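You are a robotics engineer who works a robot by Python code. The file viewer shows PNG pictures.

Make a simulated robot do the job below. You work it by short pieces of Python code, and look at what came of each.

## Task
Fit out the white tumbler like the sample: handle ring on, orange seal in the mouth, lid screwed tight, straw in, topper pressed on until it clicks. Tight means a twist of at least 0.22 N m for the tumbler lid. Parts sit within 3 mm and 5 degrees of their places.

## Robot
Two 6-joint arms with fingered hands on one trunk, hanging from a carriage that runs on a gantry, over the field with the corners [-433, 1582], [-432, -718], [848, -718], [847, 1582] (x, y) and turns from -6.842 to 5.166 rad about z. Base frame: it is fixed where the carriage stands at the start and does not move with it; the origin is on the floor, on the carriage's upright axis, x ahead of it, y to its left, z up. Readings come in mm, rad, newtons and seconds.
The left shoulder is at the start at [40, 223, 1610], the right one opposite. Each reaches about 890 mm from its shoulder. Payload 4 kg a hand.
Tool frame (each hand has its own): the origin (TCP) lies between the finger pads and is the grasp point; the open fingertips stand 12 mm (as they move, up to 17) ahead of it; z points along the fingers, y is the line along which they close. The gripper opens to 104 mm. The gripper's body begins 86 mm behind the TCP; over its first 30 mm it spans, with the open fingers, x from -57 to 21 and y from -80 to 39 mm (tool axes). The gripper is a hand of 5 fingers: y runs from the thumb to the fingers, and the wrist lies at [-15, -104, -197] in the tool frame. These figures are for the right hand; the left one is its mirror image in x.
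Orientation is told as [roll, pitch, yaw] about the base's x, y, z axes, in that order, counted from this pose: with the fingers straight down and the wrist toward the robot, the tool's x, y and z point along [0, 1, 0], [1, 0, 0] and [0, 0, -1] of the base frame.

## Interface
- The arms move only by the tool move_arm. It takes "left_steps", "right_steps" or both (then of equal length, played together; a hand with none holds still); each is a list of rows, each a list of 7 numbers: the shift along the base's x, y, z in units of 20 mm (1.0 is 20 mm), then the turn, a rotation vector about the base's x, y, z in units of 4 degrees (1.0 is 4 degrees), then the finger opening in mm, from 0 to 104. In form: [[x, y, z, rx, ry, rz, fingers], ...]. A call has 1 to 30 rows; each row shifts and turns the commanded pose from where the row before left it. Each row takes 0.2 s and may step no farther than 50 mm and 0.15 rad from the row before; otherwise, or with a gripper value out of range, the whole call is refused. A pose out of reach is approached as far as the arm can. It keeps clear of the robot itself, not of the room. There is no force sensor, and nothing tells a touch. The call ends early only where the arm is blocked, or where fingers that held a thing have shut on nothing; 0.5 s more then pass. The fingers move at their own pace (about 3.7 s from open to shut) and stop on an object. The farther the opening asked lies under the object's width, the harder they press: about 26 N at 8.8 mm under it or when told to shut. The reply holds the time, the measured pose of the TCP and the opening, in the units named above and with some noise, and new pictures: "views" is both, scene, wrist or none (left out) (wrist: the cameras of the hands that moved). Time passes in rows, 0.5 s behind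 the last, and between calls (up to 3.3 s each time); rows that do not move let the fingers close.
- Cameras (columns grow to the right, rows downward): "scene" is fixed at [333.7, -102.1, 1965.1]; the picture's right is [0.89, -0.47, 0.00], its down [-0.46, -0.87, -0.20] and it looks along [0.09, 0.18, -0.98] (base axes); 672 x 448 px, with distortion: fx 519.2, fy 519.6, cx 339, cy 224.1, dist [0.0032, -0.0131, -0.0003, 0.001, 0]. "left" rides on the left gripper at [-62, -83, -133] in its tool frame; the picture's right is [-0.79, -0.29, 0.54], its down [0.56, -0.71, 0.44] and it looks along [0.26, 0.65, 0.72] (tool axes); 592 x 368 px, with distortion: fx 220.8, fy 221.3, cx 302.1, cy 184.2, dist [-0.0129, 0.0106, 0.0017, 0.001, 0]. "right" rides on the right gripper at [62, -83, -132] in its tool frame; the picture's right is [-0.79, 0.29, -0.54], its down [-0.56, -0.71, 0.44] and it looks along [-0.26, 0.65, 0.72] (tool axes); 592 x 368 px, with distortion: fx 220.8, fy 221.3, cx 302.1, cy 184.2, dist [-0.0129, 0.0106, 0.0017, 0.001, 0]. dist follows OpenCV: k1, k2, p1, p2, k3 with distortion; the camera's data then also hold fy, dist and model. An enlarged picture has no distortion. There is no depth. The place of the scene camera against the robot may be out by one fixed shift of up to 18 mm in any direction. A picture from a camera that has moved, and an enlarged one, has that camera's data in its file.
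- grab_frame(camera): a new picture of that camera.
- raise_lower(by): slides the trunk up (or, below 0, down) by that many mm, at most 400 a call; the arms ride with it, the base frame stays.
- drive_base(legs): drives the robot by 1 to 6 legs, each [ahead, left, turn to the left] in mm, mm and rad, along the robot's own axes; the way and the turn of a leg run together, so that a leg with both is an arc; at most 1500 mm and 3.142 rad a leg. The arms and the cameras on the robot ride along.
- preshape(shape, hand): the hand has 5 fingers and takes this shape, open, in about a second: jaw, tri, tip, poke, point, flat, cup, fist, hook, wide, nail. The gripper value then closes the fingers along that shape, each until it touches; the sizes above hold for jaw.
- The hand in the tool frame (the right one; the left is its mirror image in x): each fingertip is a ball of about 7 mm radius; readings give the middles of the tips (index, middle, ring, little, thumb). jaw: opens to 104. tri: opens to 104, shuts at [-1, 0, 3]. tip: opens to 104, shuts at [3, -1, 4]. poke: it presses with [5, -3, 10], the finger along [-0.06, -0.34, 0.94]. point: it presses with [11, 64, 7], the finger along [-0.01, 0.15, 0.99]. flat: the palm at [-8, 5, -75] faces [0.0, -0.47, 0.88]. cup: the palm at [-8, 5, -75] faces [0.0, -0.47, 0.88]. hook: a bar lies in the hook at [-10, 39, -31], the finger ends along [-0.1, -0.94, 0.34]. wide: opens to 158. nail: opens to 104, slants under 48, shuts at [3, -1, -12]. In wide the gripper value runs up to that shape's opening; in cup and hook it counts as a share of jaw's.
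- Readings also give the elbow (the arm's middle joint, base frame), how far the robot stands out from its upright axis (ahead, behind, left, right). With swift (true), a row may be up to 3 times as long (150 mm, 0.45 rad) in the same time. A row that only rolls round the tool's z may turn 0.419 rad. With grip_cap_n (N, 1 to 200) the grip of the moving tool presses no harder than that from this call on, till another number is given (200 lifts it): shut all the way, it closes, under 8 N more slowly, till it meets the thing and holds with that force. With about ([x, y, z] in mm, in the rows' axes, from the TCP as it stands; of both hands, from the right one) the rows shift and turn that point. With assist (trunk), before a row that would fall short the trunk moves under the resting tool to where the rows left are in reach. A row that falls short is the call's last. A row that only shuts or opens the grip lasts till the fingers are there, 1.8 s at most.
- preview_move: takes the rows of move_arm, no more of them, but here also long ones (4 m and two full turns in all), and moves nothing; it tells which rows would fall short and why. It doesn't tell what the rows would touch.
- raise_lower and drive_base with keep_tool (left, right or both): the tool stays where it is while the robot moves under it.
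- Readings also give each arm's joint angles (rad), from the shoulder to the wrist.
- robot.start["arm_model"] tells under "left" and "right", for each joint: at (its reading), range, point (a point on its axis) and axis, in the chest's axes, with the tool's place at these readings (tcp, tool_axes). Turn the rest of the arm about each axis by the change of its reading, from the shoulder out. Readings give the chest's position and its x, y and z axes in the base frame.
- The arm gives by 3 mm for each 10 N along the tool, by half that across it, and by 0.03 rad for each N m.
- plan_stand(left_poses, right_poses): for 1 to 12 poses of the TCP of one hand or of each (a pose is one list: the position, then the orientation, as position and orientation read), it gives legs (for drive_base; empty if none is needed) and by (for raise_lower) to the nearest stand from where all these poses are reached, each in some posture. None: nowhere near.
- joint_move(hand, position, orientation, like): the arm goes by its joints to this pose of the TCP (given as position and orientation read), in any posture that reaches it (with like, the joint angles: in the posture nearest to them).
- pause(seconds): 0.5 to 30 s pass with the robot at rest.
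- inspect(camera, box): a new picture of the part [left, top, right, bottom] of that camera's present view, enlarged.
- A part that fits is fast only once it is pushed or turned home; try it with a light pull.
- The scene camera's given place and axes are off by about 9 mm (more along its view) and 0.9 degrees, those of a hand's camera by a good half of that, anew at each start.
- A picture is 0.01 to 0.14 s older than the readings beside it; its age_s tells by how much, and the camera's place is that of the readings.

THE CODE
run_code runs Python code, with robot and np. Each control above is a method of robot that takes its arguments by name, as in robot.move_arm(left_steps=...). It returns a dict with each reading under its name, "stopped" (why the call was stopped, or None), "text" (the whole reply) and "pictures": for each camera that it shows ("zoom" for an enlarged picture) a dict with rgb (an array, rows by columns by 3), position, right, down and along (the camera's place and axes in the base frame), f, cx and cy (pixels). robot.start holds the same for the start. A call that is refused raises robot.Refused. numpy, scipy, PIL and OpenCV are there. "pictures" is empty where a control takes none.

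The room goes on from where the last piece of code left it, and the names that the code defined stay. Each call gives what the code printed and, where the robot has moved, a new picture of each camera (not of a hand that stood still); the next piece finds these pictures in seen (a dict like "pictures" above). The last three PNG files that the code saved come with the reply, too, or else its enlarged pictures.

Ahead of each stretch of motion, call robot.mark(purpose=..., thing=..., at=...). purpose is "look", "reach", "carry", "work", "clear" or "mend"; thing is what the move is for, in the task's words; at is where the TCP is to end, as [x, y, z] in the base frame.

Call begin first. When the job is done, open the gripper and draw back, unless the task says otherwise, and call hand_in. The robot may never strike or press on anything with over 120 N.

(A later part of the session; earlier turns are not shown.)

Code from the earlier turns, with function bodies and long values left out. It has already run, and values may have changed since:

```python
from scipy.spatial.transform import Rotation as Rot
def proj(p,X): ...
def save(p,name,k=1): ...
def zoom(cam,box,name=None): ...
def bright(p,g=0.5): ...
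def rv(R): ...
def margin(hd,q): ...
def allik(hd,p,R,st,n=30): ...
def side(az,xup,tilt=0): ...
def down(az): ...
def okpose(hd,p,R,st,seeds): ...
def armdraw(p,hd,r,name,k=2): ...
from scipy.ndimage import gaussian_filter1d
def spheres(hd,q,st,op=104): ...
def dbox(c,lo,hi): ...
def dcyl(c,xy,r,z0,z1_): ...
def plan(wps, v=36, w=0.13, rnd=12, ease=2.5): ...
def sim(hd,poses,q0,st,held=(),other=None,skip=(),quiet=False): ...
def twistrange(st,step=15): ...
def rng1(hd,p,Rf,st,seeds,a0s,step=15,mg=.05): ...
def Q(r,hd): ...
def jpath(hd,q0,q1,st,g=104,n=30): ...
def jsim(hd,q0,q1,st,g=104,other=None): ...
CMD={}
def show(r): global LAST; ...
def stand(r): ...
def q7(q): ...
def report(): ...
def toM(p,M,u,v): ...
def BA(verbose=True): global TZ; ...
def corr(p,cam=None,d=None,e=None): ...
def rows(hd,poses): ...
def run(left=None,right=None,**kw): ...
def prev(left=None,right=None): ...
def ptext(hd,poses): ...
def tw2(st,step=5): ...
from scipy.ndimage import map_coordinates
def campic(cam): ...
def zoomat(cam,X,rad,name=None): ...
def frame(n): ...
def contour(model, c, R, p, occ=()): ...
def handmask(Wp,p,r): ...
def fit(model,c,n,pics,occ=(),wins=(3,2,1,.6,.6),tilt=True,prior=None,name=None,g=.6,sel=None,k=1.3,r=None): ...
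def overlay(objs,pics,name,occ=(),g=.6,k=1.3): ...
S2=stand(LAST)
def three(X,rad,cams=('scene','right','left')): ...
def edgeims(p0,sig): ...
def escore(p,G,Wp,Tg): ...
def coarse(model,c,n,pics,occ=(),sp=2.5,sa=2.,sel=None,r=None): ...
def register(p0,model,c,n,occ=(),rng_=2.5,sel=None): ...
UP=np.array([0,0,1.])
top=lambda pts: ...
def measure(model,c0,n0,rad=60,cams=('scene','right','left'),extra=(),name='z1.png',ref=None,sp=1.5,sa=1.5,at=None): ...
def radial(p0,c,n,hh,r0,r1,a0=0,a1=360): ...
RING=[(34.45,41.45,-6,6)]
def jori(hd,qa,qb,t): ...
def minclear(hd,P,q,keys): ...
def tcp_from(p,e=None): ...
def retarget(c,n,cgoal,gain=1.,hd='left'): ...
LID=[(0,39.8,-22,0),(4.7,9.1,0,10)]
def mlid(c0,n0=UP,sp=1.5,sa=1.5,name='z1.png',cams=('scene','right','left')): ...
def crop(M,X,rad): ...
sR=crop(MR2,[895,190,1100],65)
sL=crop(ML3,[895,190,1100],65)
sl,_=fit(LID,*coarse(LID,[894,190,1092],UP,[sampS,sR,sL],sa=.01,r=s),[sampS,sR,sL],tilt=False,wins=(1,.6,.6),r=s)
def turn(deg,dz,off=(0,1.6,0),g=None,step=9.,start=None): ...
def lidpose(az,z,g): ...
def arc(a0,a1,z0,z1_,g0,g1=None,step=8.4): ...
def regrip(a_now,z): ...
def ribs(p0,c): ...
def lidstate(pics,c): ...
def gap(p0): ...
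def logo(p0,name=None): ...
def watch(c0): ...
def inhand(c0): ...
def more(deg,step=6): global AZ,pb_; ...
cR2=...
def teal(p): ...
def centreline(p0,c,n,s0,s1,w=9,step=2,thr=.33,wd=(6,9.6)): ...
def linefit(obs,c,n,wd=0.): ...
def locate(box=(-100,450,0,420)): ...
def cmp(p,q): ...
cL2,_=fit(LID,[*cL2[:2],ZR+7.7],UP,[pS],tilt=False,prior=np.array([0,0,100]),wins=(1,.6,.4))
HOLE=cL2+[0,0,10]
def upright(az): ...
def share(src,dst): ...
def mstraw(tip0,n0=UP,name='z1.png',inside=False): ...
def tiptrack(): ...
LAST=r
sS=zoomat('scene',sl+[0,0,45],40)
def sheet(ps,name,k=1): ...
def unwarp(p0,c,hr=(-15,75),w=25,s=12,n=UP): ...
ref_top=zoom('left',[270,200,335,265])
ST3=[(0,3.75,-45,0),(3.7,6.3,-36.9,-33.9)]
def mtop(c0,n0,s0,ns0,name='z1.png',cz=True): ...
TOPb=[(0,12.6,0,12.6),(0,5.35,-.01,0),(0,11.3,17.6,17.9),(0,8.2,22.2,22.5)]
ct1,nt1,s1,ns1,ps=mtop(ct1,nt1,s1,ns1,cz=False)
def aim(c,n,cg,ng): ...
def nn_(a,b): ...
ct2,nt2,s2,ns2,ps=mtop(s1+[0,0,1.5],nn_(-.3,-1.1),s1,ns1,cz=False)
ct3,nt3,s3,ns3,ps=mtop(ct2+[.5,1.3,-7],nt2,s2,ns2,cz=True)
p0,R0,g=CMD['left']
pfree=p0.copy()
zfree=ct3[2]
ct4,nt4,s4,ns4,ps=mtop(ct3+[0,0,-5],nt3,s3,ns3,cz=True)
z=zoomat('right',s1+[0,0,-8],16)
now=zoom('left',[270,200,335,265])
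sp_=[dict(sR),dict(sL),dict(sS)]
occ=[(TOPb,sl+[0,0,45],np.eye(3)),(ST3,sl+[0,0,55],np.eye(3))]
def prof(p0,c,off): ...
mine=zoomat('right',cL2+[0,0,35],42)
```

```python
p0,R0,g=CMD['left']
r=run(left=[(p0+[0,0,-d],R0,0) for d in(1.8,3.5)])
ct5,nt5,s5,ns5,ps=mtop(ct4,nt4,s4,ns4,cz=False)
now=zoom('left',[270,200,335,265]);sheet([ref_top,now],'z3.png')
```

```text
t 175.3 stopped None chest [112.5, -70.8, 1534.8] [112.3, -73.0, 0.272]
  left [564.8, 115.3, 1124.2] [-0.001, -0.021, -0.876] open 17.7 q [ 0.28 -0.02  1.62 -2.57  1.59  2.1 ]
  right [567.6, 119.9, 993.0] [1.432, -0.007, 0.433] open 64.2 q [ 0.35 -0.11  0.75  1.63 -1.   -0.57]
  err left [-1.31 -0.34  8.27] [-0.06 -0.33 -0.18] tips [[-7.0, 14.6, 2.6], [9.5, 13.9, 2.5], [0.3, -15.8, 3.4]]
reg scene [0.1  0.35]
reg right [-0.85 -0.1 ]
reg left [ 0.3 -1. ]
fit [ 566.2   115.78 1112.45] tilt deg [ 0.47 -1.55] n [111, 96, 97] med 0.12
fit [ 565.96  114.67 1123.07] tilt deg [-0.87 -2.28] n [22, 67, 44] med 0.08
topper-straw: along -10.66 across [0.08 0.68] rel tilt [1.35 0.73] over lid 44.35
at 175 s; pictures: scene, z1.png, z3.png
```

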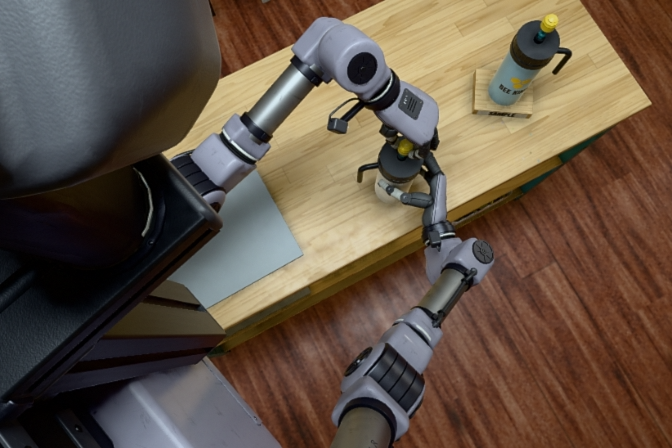

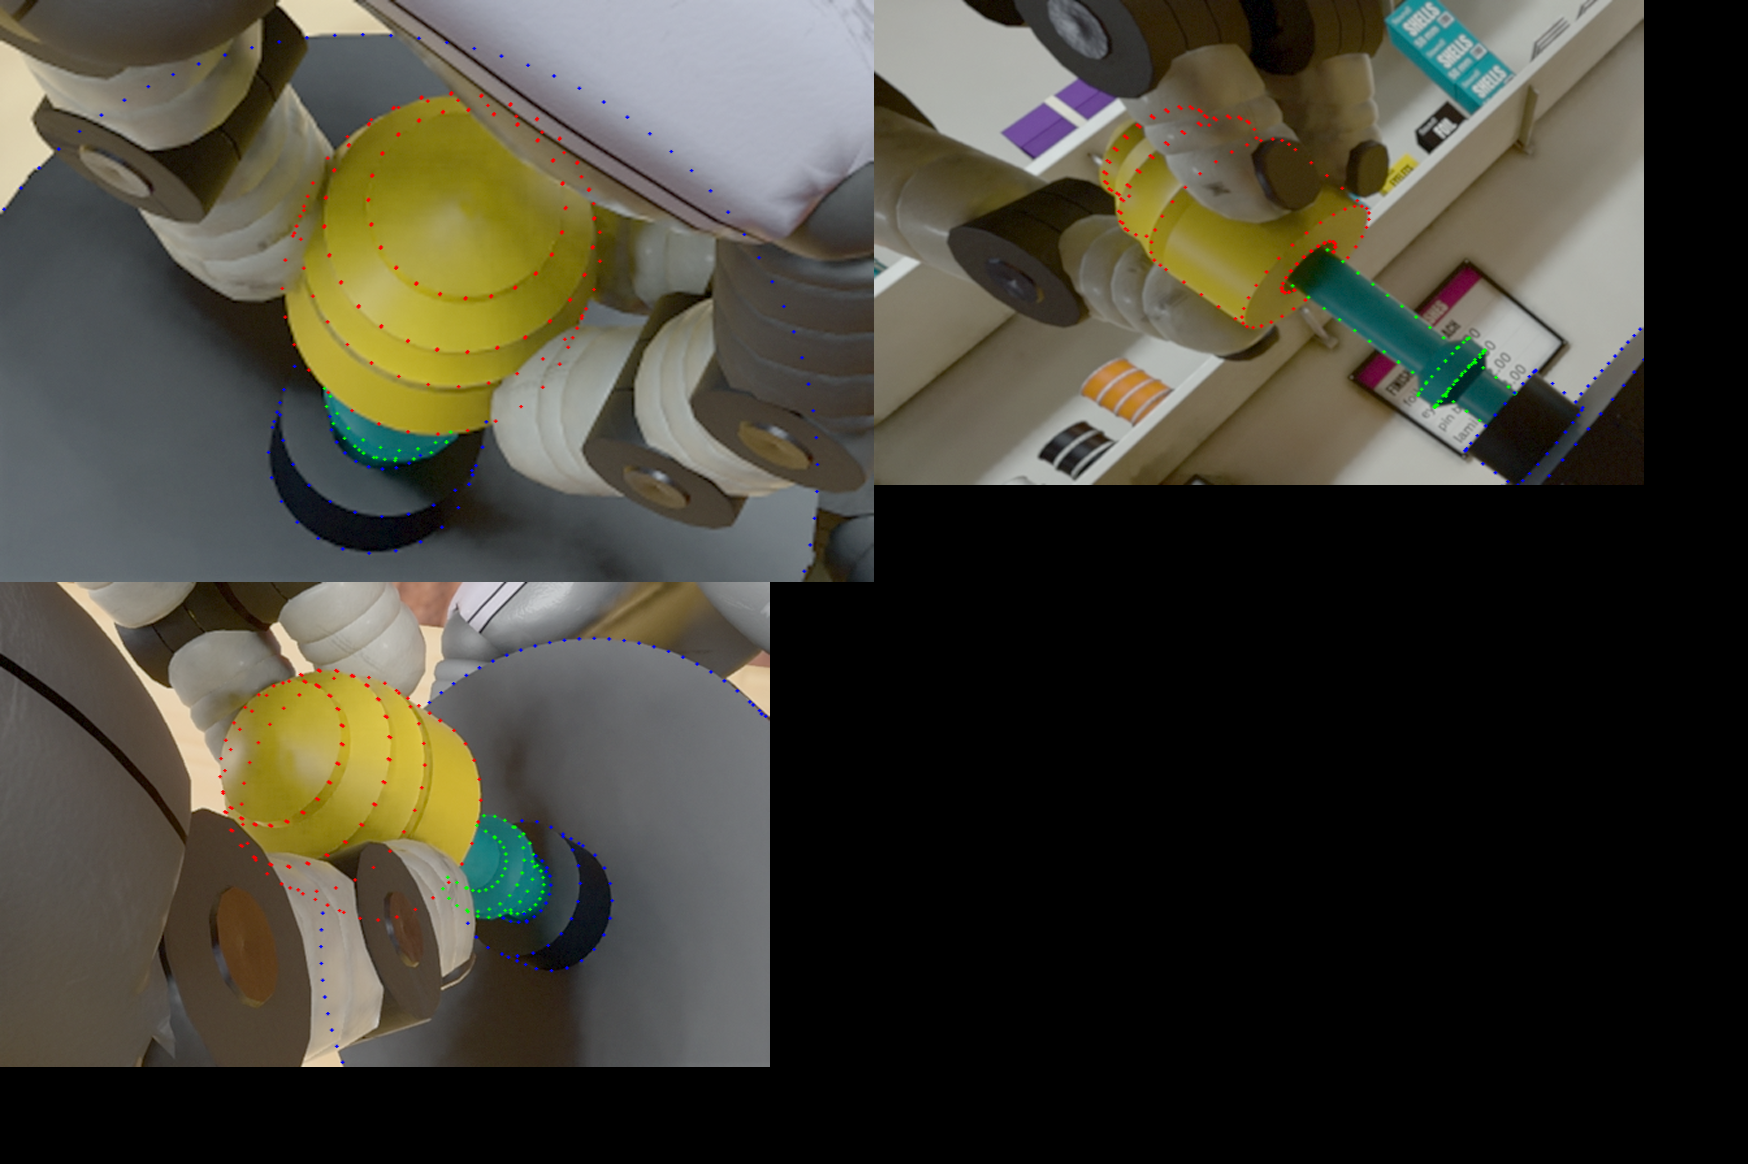

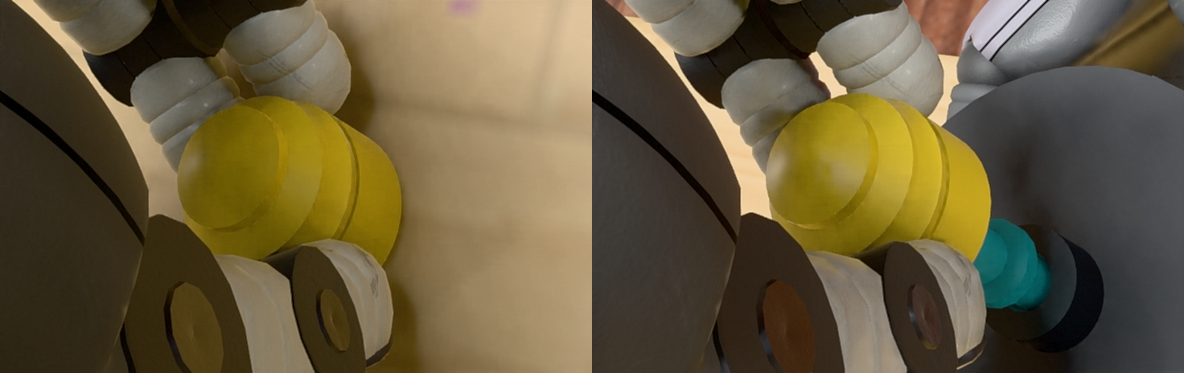

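```python
p0,R0,g=CMD['left']
pseat=pfree+[0,.1,ct5[2]-zfree]      # command at which the topper just sits home, unloaded
dR=Rot.from_rotvec(np.cross(nn_(-.45,-1.3),UP)).as_matrix()
def at_h(h,f=1): 
    d=Rot.from_rotvec(rv(dR)*f).as_matrix();o=np.array([0,0,11.]);return (pseat-o+d@o+[.15*f,.3*f,h],d@R0,0)
robot.mark(purpose='work',thing='topper',at=[float(x) for x in pseat+[0,0,8]])
r=run(left=[at_h(-3.5,0),at_h(0,0),at_h(3,.3),at_h(6,.7),at_h(8,1)])
ct6,nt6,s6,ns6,ps=mtop(ct5+[.2,.5,6.5],UP,np.r_[HOLE[:2],s5[2]+6.5],UP,cz=True)
z=zoomat('right',s1+[0,0,-15],32);save(bright(z,.7),'z2.png',1.5)
```

```text
t 176.8 stopped None chest [112.1, -71.0, 1534.7] [112.3, -73.1, 0.272]
  left [564.4, 115.9, 1131.7] [-0.02, -0.025, -0.875] open 16.4 q [ 0.3  -0.01  1.62 -2.54  1.61  2.13]
  right [567.4, 119.6, 993.1] [1.432, -0.007, 0.433] open 64.2 q [ 0.35 -0.11  0.75  1.63 -1.   -0.57]
  err left [-1.94 -0.19  0.88] [ 0.37 -0.09 -0.14] tips [[-7.0, 14.6, 2.6], [10.3, 15.1, 4.6], [0.3, -15.8, 3.4]]
reg scene [0.45 0.55]
reg right [-0.95 -0.2 ]
reg left [-0.5 -1.1]
fit [ 565.75  117.26 1119.34] tilt deg [ 0.74 -0.21] n [127, 95, 104] med 0.13
fit [ 566.01  117.87 1129.88] tilt deg [0.73 1.59] n [29, 78, 40] med 0.14
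topper-straw: along -10.55 across [-0.12 -0.31] rel tilt [ 0.01 -1.81] over lid 51.24
at 177 s; pictures: scene, left, z1.png, z2.png
```

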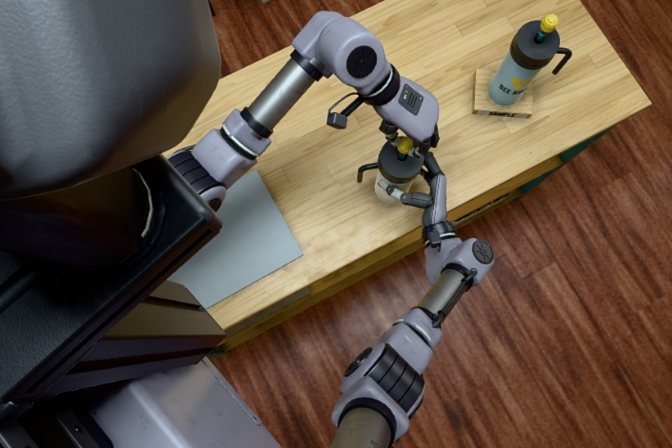

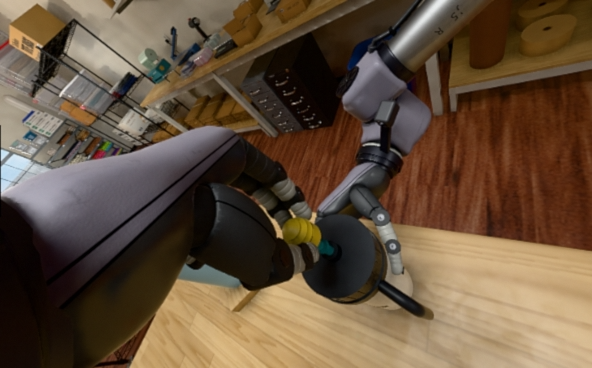

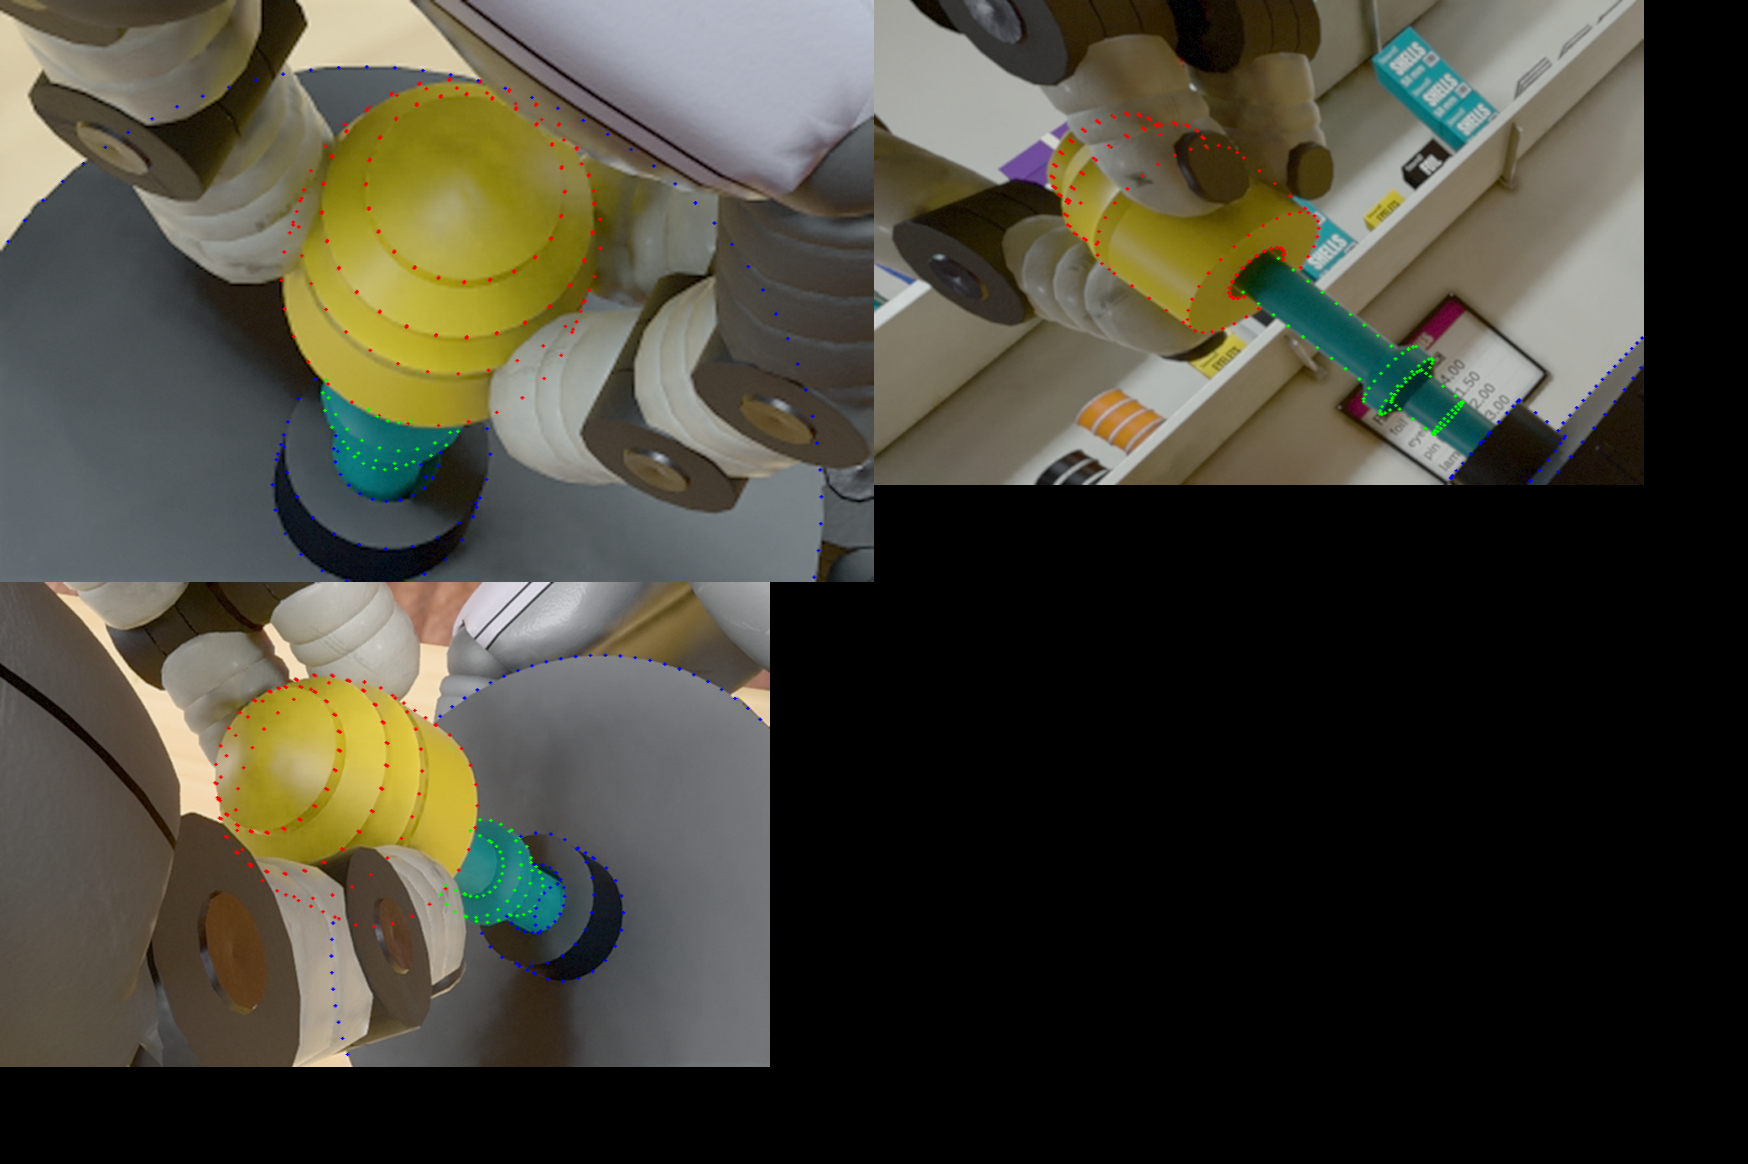

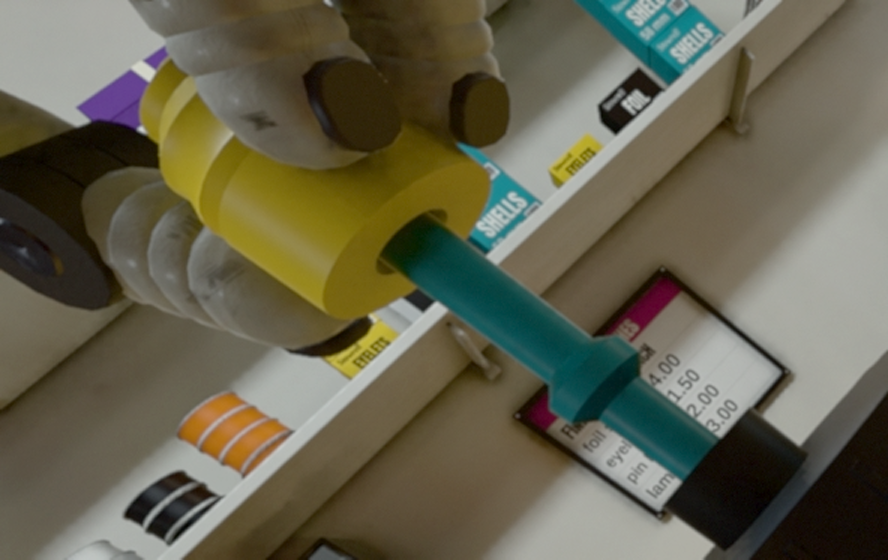

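```python
def lean(ct,hb):
    wide=three(HOLE+[0,0,8],42);occ=[(TOPb,ct,np.eye(3)),([(0,4.5,-60,0),(0,6.6,-27,-23)],ct,np.eye(3))]
    for p in wide: register(p,LID,cL2,UP,occ,rng_=1 if p['cam']=='scene' else 3.5,sel=lambda q:q[:,2]>-1)
    ps=[share(w,zoomat(w['cam'],HOLE+[0,0,20],rd)) for w,rd in zip(wide,(18,28,22))]
    c=HOLE.copy();n=UP
    for w in(7,6):
        O=[centreline(p,c,n,1,ct[2]-HOLE[2]-3,w=w,step=.5,wd=(7.1,7.9)) for p in ps[1:]];c,n=linefit(sum(O,[]),c,n)
    print([(len(o),o[0][3],o[-1][3]) for o in O if o],'at hole',(c-HOLE)[:2],'tilt',np.degrees(n[:2]),'chord to topper',np.degrees((ct-c)[:2]/(ct[2]-c[2])))
    save(np.hstack([unwarp(p,cL2,hr=(-10,60),w=17,s=13) for p in ps]),'z1.png');return c,n
c_,n_=lean(ct6,0)
```

```text
reg scene [0.5  0.55]
reg right [-0.95 -0.2 ]
reg left [-0.5 -1.1]
line [ 565.14  113.76 1078.1 ] [  0.3   -0.49 100.  ] n 58 med 0.02 width 7.4
line [ 564.81  111.2  1078.09] [  0.22  -0.88 100.  ] n 54 med 0.02 width 7.25
[(54, np.float64(1.0), np.float64(33.5))] at hole [-1.65 -5.36] tilt [ 0.12 -0.5 ] chord to topper [1.31 8.41]
at 177 s; pictures: z1.png
```

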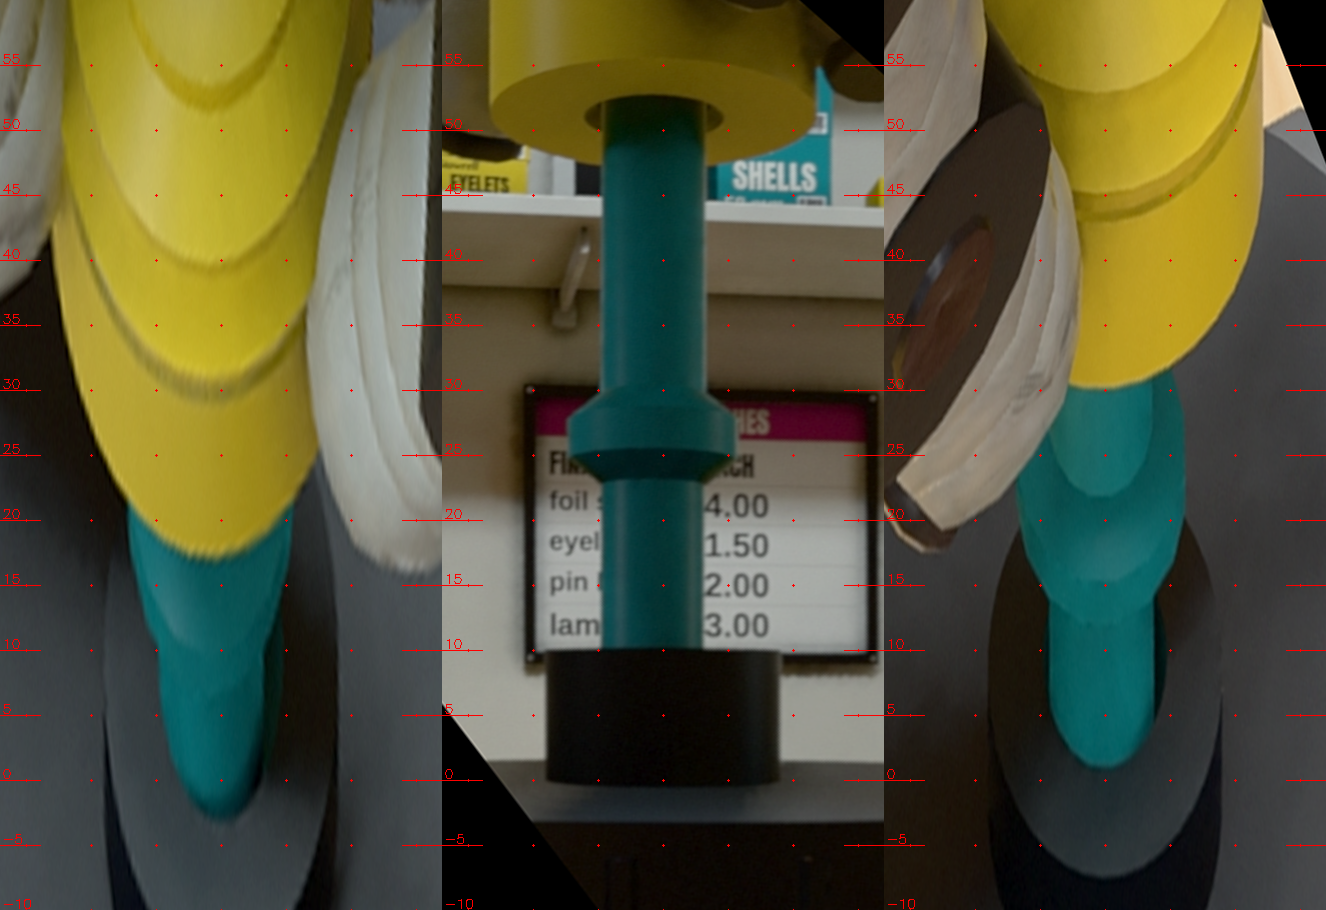

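```python
p0,R0,g=CMD['left']
robot.mark(purpose='carry',thing='straw with topper',at=[float(x) for x in p0+[.5,0,-8.5]])
pe=p0+[.5,-.1,-8.7]
r=run(left=[(p0+[.3,0,-3],R0,0),(p0+[.5,-.1,-6.5],R0,0),(pe,R0,0)])
robot.mark(purpose='clear',thing='topper',at=[float(x) for x in pe])
r=run(left=[(pe,R0,55)])
ct7,nt7,s7,ns7,ps=mtop(np.r_[HOLE[:2],1112.6],UP,np.r_[HOLE[:2],1123.1],UP,cz=True,name='z2.png')
c_,n_=lean(ct7,0)
```

```text
t 177.9 stopped None chest [112.1, -70.9, 1534.8] [112.3, -73.0, 0.272]
  left [562.9, 116.2, 1125.5] [-0.021, -0.025, -0.875] open 16.5 q [ 0.29 -0.01  1.6  -2.54  1.59  2.11]
  right [567.3, 119.7, 993.0] [1.43, -0.007, 0.433] open 64.2 q [ 0.35 -0.11  0.75  1.63 -1.   -0.57]
  err left [-3.94  0.21  3.38] [ 0.33 -0.05 -0.14] tips [[-7.0, 14.6, 2.6], [10.3, 15.1, 4.6], [0.3, -15.8, 3.4]]
t 179.8 stopped None chest [112.1, -70.9, 1534.7] [112.3, -73.0, 0.272]
  left [563.8, 116.2, 1122.5] [-0.022, -0.025, -0.875] open 53.8 q [ 0.29 -0.01  1.6  -2.54  1.59  2.11]
  right [567.4, 119.6, 993.1] [1.432, -0.007, 0.433] open 64.3 q [ 0.35 -0.11  0.75  1.63 -1.   -0.57]
  err left [-3.04  0.21  0.38] [ 0.29 -0.01 -0.15] tips [[-9.2, 33.6, 3.8], [9.8, 34.9, 4.1], [0.5, -35.7, 2.5]]
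reg scene [0.55 0.55]
reg right [-0.8  -0.45]
reg left [ 0.7 -3.3]
fit [ 566.06  115.66 1112.67] tilt deg [0.62 0.08] n [148, 133, 137] med 0.14
fit [ 566.28  116.18 1123.14] tilt deg [0.74 0.58] n [29, 77, 57] med 0.11
topper-straw: along -10.48 across [-0.09 -0.41] rel tilt [-0.12 -0.5 ] over lid 44.57
reg scene [0.55 0.55]
reg right [-0.8  -0.45]
reg left [ 0.7 -3.3]
line [ 565.3   111.54 1078.1 ] [  0.2   -0.75 100.  ] n 49 med 0.03 width 7.5
line [ 564.76  107.5  1078.07] [ 0.15 -1.27 99.99] n 41 med 0.02 width 7.2
[(41, np.float64(1.0), np.float64(28.0))] at hole [-1.7  -9.06] tilt [ 0.09 -0.73] chord to topper [ 2.14 13.51]
at 180 s; pictures: scene, left, z2.png, z1.png
```

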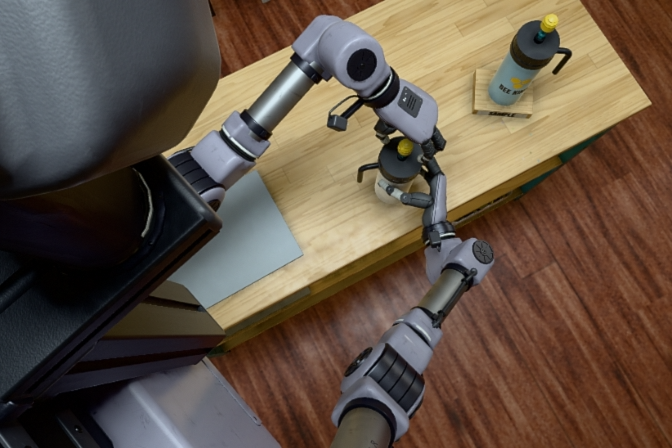

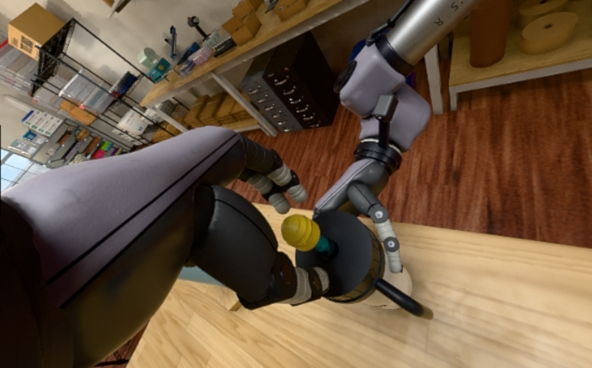

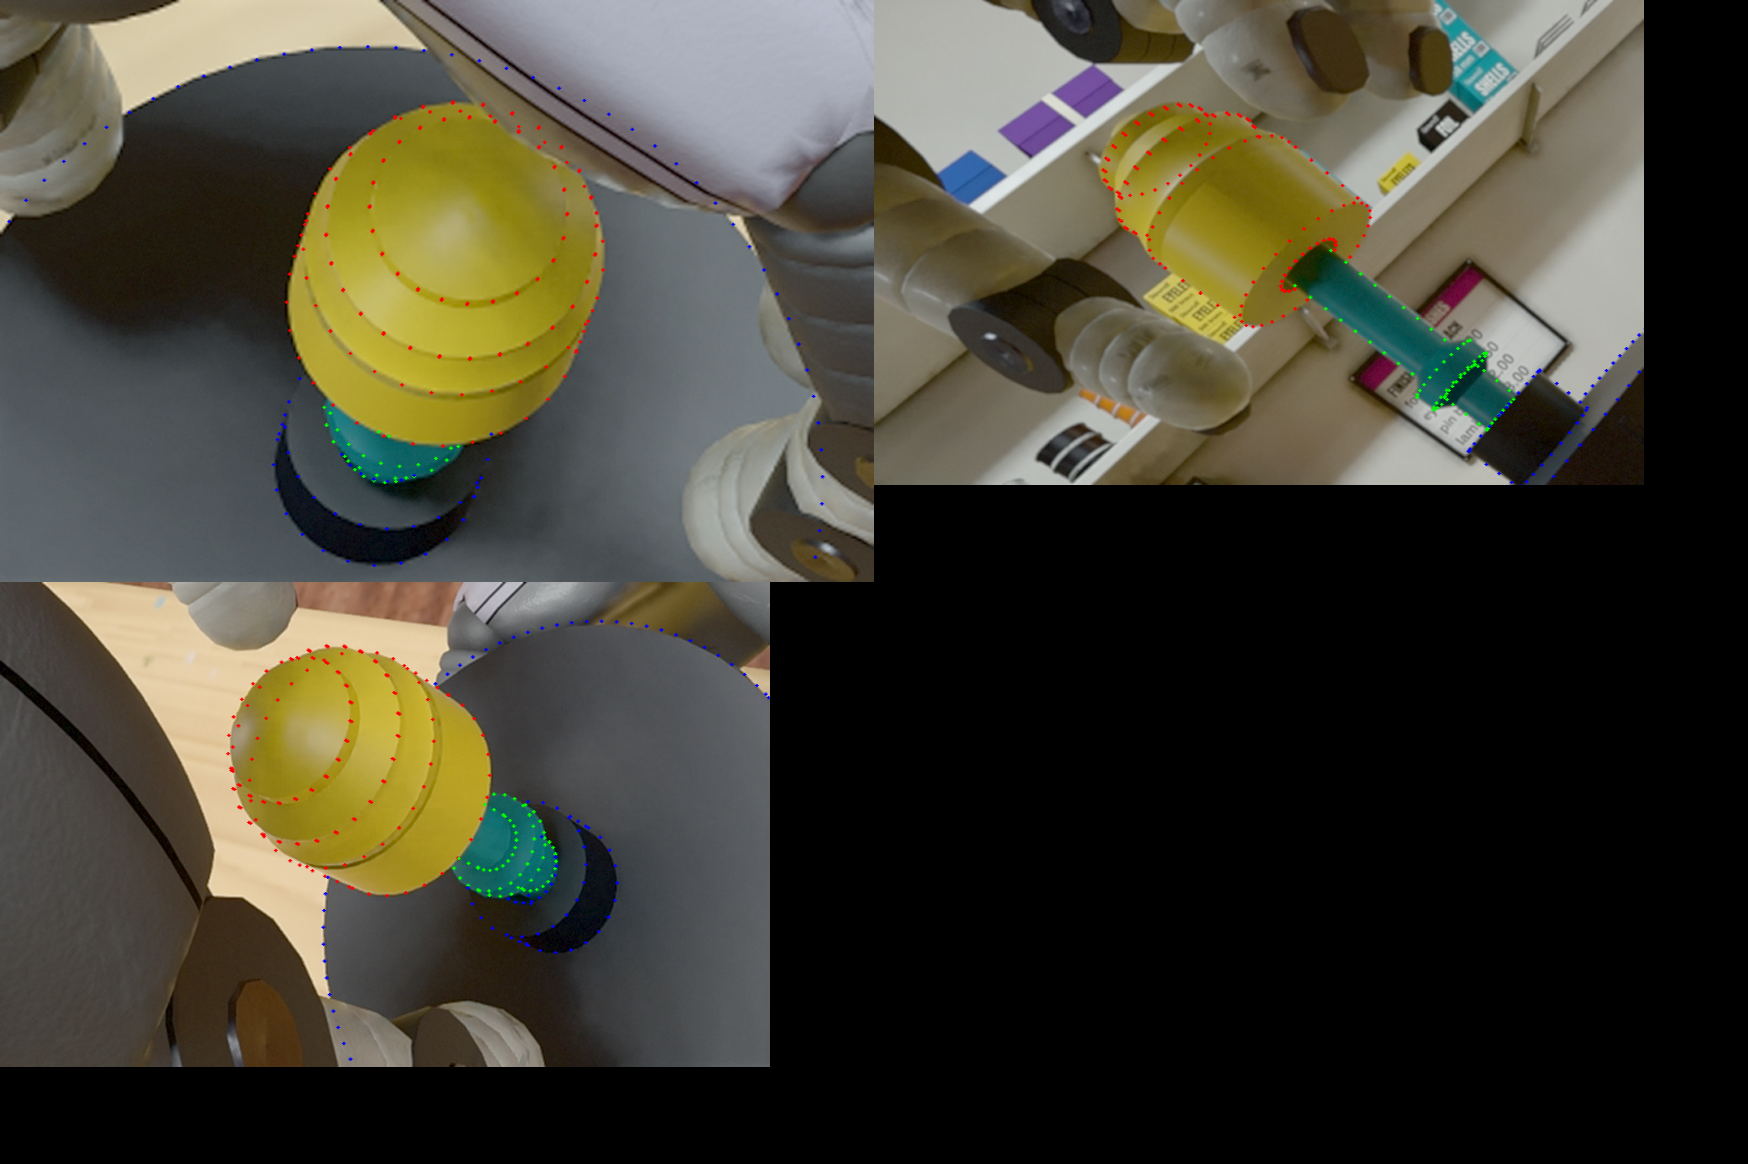

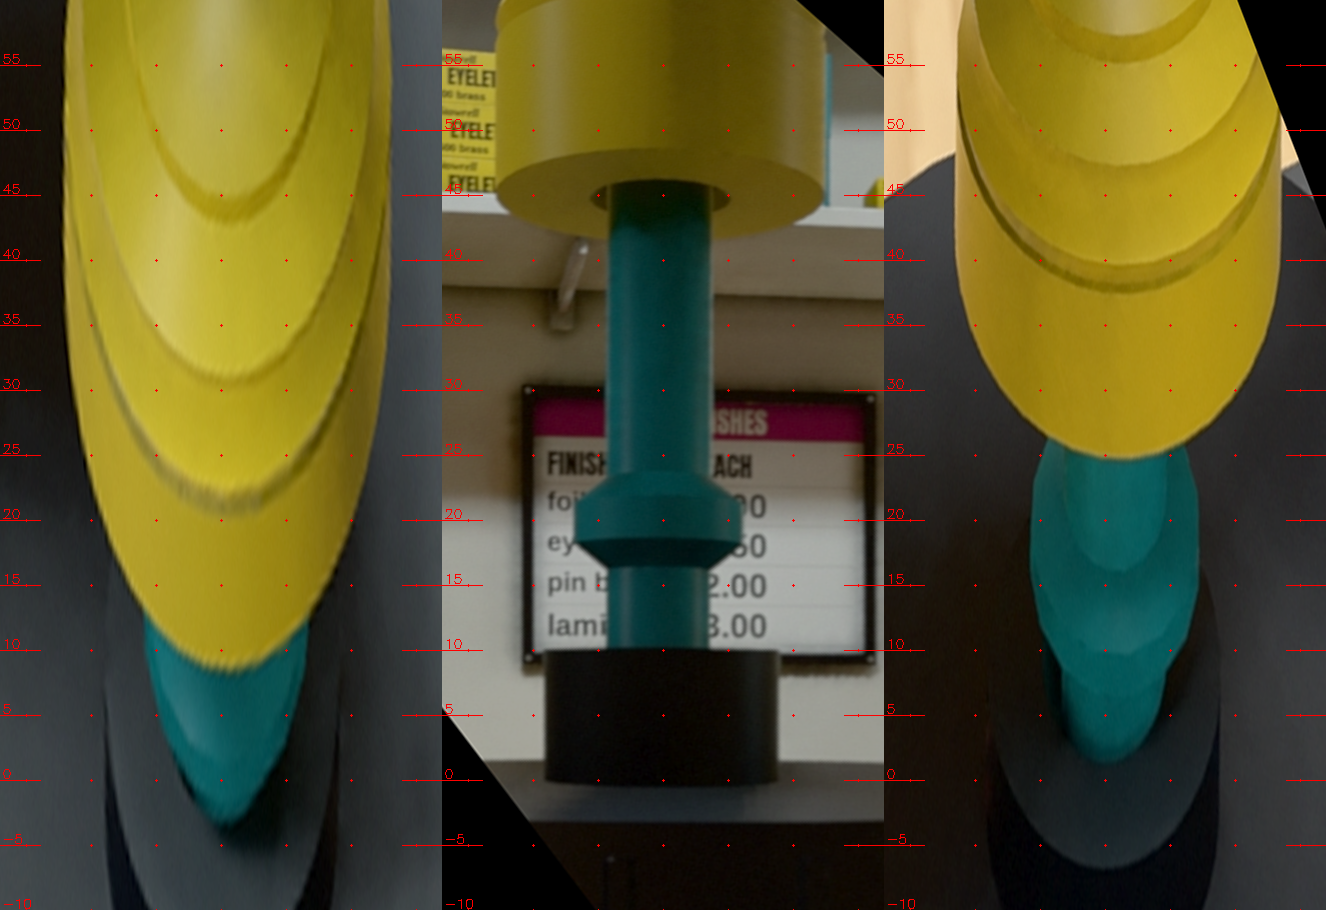

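```python
pl,Rl_,gl=CMD['left'];pr,Rr,_=CMD['right']
PL=plan([(pl,Rl_,55),(pl+[-5,3,48],Rl_,65),(pl+[-120,125,70],Rl_,90)],v=26)
d=side(115,1,0)[:,2]
PR=plan([(pr,Rr,104),(pr-d*65+[0,0,5],Rr,104),(np.array([600,24,1004.]),Rr,104),(np.array([590,-45,1030.]),Rr,104)],v=22)
sim('left',PL,Q(LAST,'left'),S2);sim('right',PR,Q(LAST,'right'),S2)
print(len(PL),len(PR),ptext('left',PL),ptext('right',PR))
```

```text
left 10 rows; margin (0.18, 0, (0.31, -0.01, 1.61, -2.54, 1.61, 2.13)) sv 0.36 maxdq 0.09 end [ 0.15  0.56  1.9  -1.98  1.57  2.32] 
    {}
right 10 rows; margin (0.1, 0, (0.35, -0.1, 0.75, 1.63, -1.02, -0.56)) sv 0.12 maxdq 0.09 end [ 0.16  0.19  1.16  1.75 -1.15 -0.3 ] 
    {'tumbler': (14.1, 'ttip', 0), 'handle': (25.8, 'fing', 0)}
10 10 every row is in reach every row is in reach
at 180 s; pictures: scene
```

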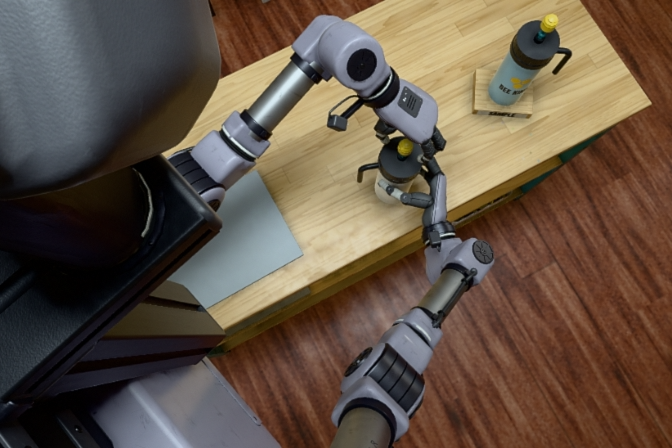

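```python
robot.mark(purpose='clear',thing='topper',at=[float(x) for x in PL[-1][0]])
r=run(left=PL,right=[(pr,Rr,104)])
if r['right_opening']>95 and not r['stopped']:
    robot.mark(purpose='clear',thing='white tumbler',at=[float(x) for x in PR[-1][0]])
    r=run(right=PR)
fin=three(cL2+[0,0,10],85)
cLf,nLf=fit(LID,cL2,UP,fin,[(TOPb,ct7,np.eye(3)),(ST3,s7,np.eye(3)),(RING,cR2,np.eye(3))])
ctf,ntf=fit(TOPb,ct7+cLf-cL2,UP,fin,[(LID,cLf,np.eye(3))],wins=(2,1,.6))
cRf,nRf=fit(RING,cR2+cLf-cL2,UP,fin,[(LID,cLf,np.eye(3)),([(0,36,-200,0)],cLf,np.eye(3))],wins=(1.5,1,.6))
print('lid moved',cLf-cL2,'topper-lid',ctf-cLf,'ring-lid',cRf-cLf,'was',cR2-cL2)
sheet(fin+[zoomat('scene',sl+[0,0,10],85)],'z1.png',1.3)
save(np.hstack([unwarp(p,c,hr=(-55,75),w=48,s=5) for p,c in((sR,sl),(sL,sl),(fin[1],cLf),(fin[2],cLf))]),'z2.png')
```

```text
t 182.3 stopped None chest [112.2, -71.0, 1534.7] [112.3, -73.1, 0.272]
  left [444.1, 240.8, 1194.3] [-0.027, -0.031, -0.874] open 88.3 q [ 0.14  0.58  1.91 -1.96  1.57  2.33]
  right [567.5, 119.5, 993.2] [1.435, -0.004, 0.434] open 98.8 q [ 0.35 -0.11  0.75  1.63 -1.   -0.56]
  err left [-2.74 -0.19  2.18] [-0.16 -0.01 -0.1 ] tips [[-9.7, 52.5, 4.4], [9.8, 51.4, 4.4], [0.8, -52.5, 3.1]]
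  err right [ 1.57 -0.44  1.06] [ 0.3  -0.12 -0.13] tips [[10.9, 57.8, 3.2], [-9.7, 59.0, 4.2], [-0.3, -60.0, 1.0]]
t 184.7 stopped None chest [112.1, -71.0, 1534.7] [112.3, -73.1, 0.272]
  left [444.4, 241.0, 1194.1] [-0.026, -0.029, -0.872] open 88.8 q [ 0.14  0.58  1.91 -1.96  1.57  2.33]
  right [590.4, -44.4, 1029.2] [1.43, -0.003, 0.43] open 98.8 q [ 0.15  0.19  1.17  1.75 -1.14 -0.3 ]
  err right [ 0.4  0.6 -0.8] [ 0.01 -0.18 -0.36] tips [[10.9, 57.8, 3.2], [-9.7, 59.0, 4.2], [-0.3, -60.0, 1.0]]
fit [ 566.14  115.24 1067.82] tilt deg [ 0.09 -0.29] n [202, 210, 181] med 0.24
fit [ 566.27  115.73 1112.26] tilt deg [ 1.2  -0.53] n [151, 147, 62] med 0.19
fit [ 565.93  117.12 1038.91] tilt deg [-0.29 -1.88] n [111, 109, 110] med 0.12
lid moved [-0.33 -1.32 -0.28] topper-lid [ 0.13  0.5  44.43] ring-lid [ -0.21   1.89 -28.91] was [  0.34   0.76 -30.24]
at 185 s; pictures: scene, right, left, z1.png, z2.png
```

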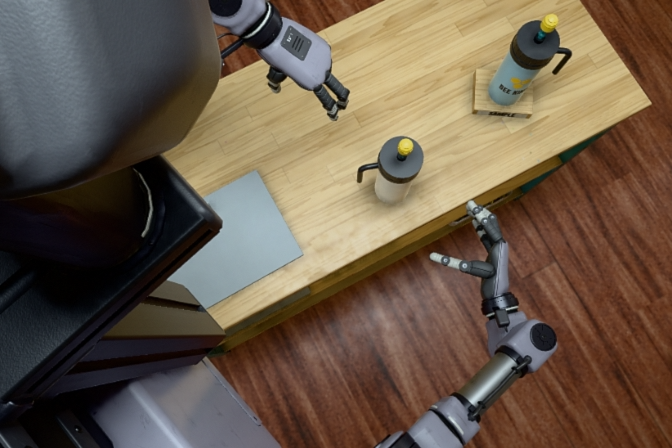

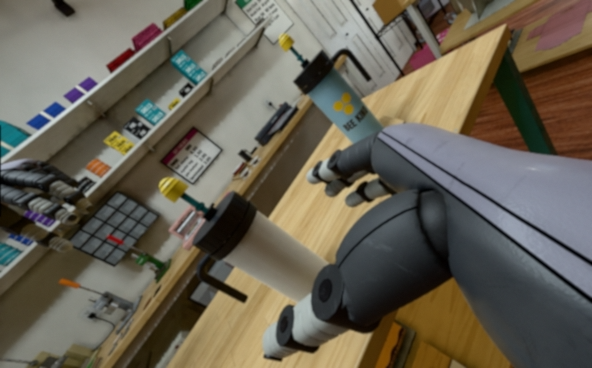

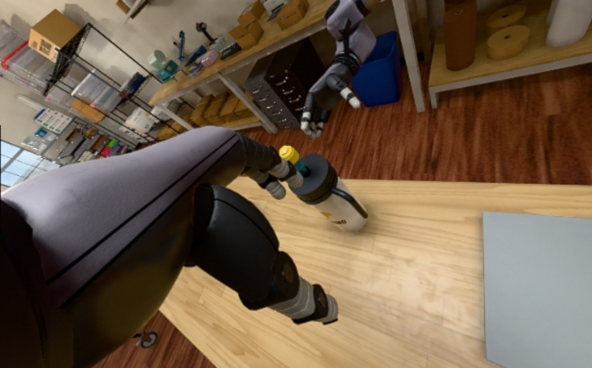

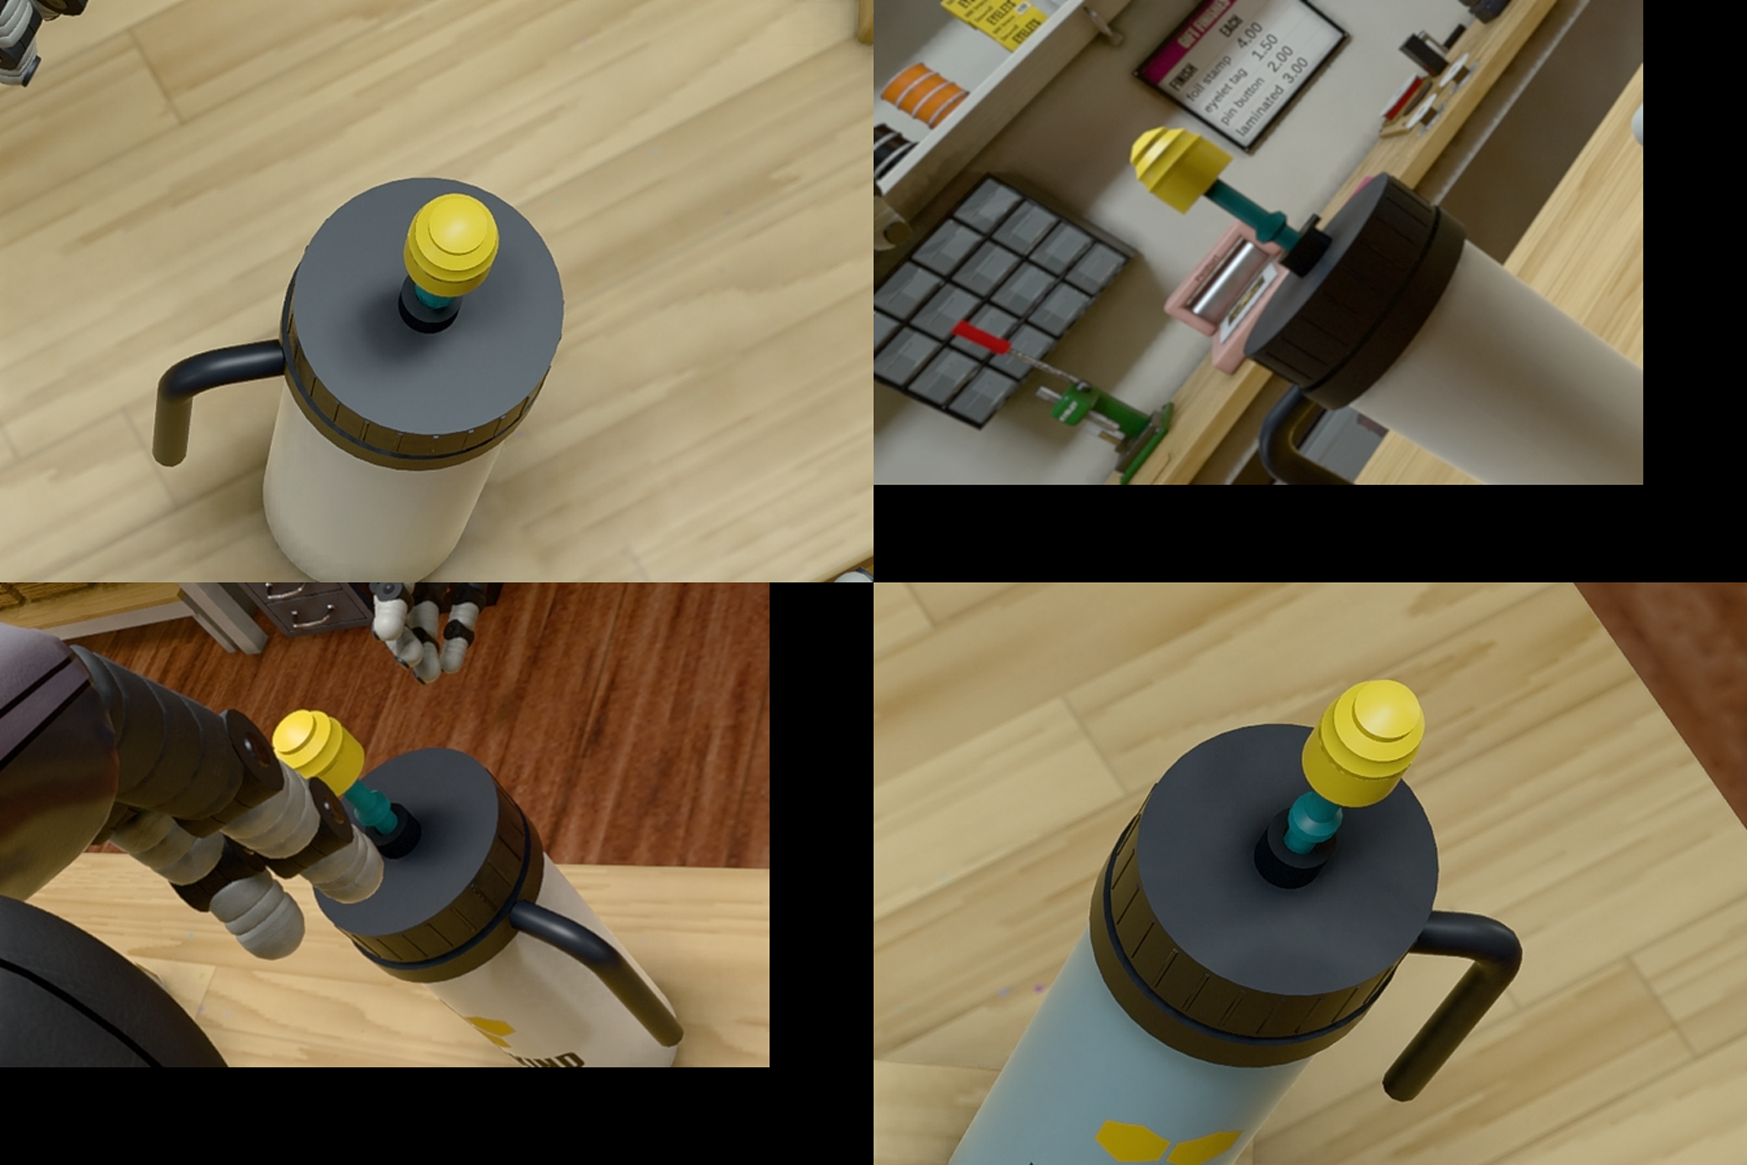

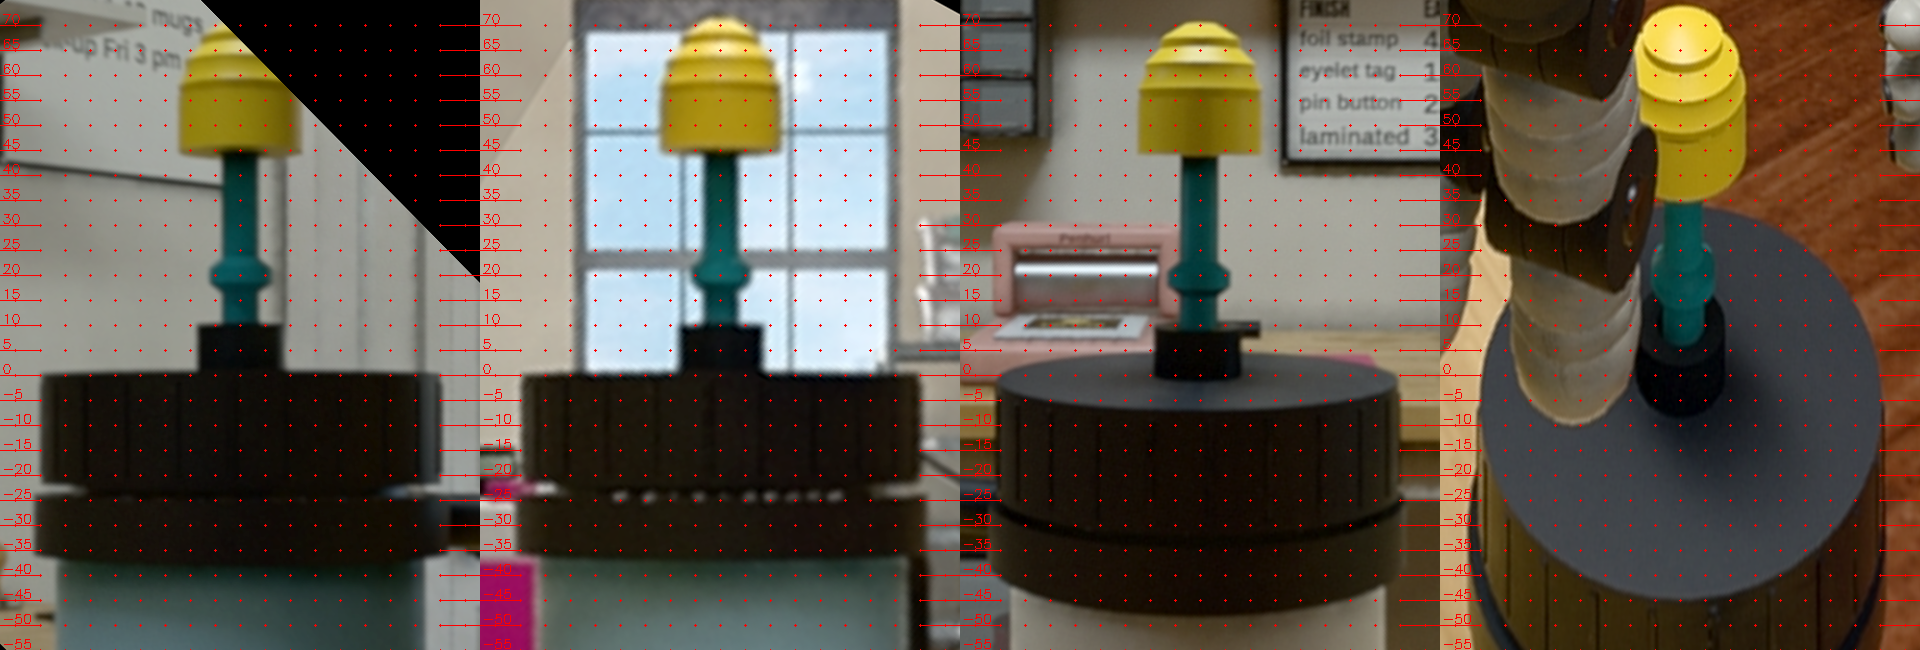

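Request:
hand_in()

```text
Handed in.
```

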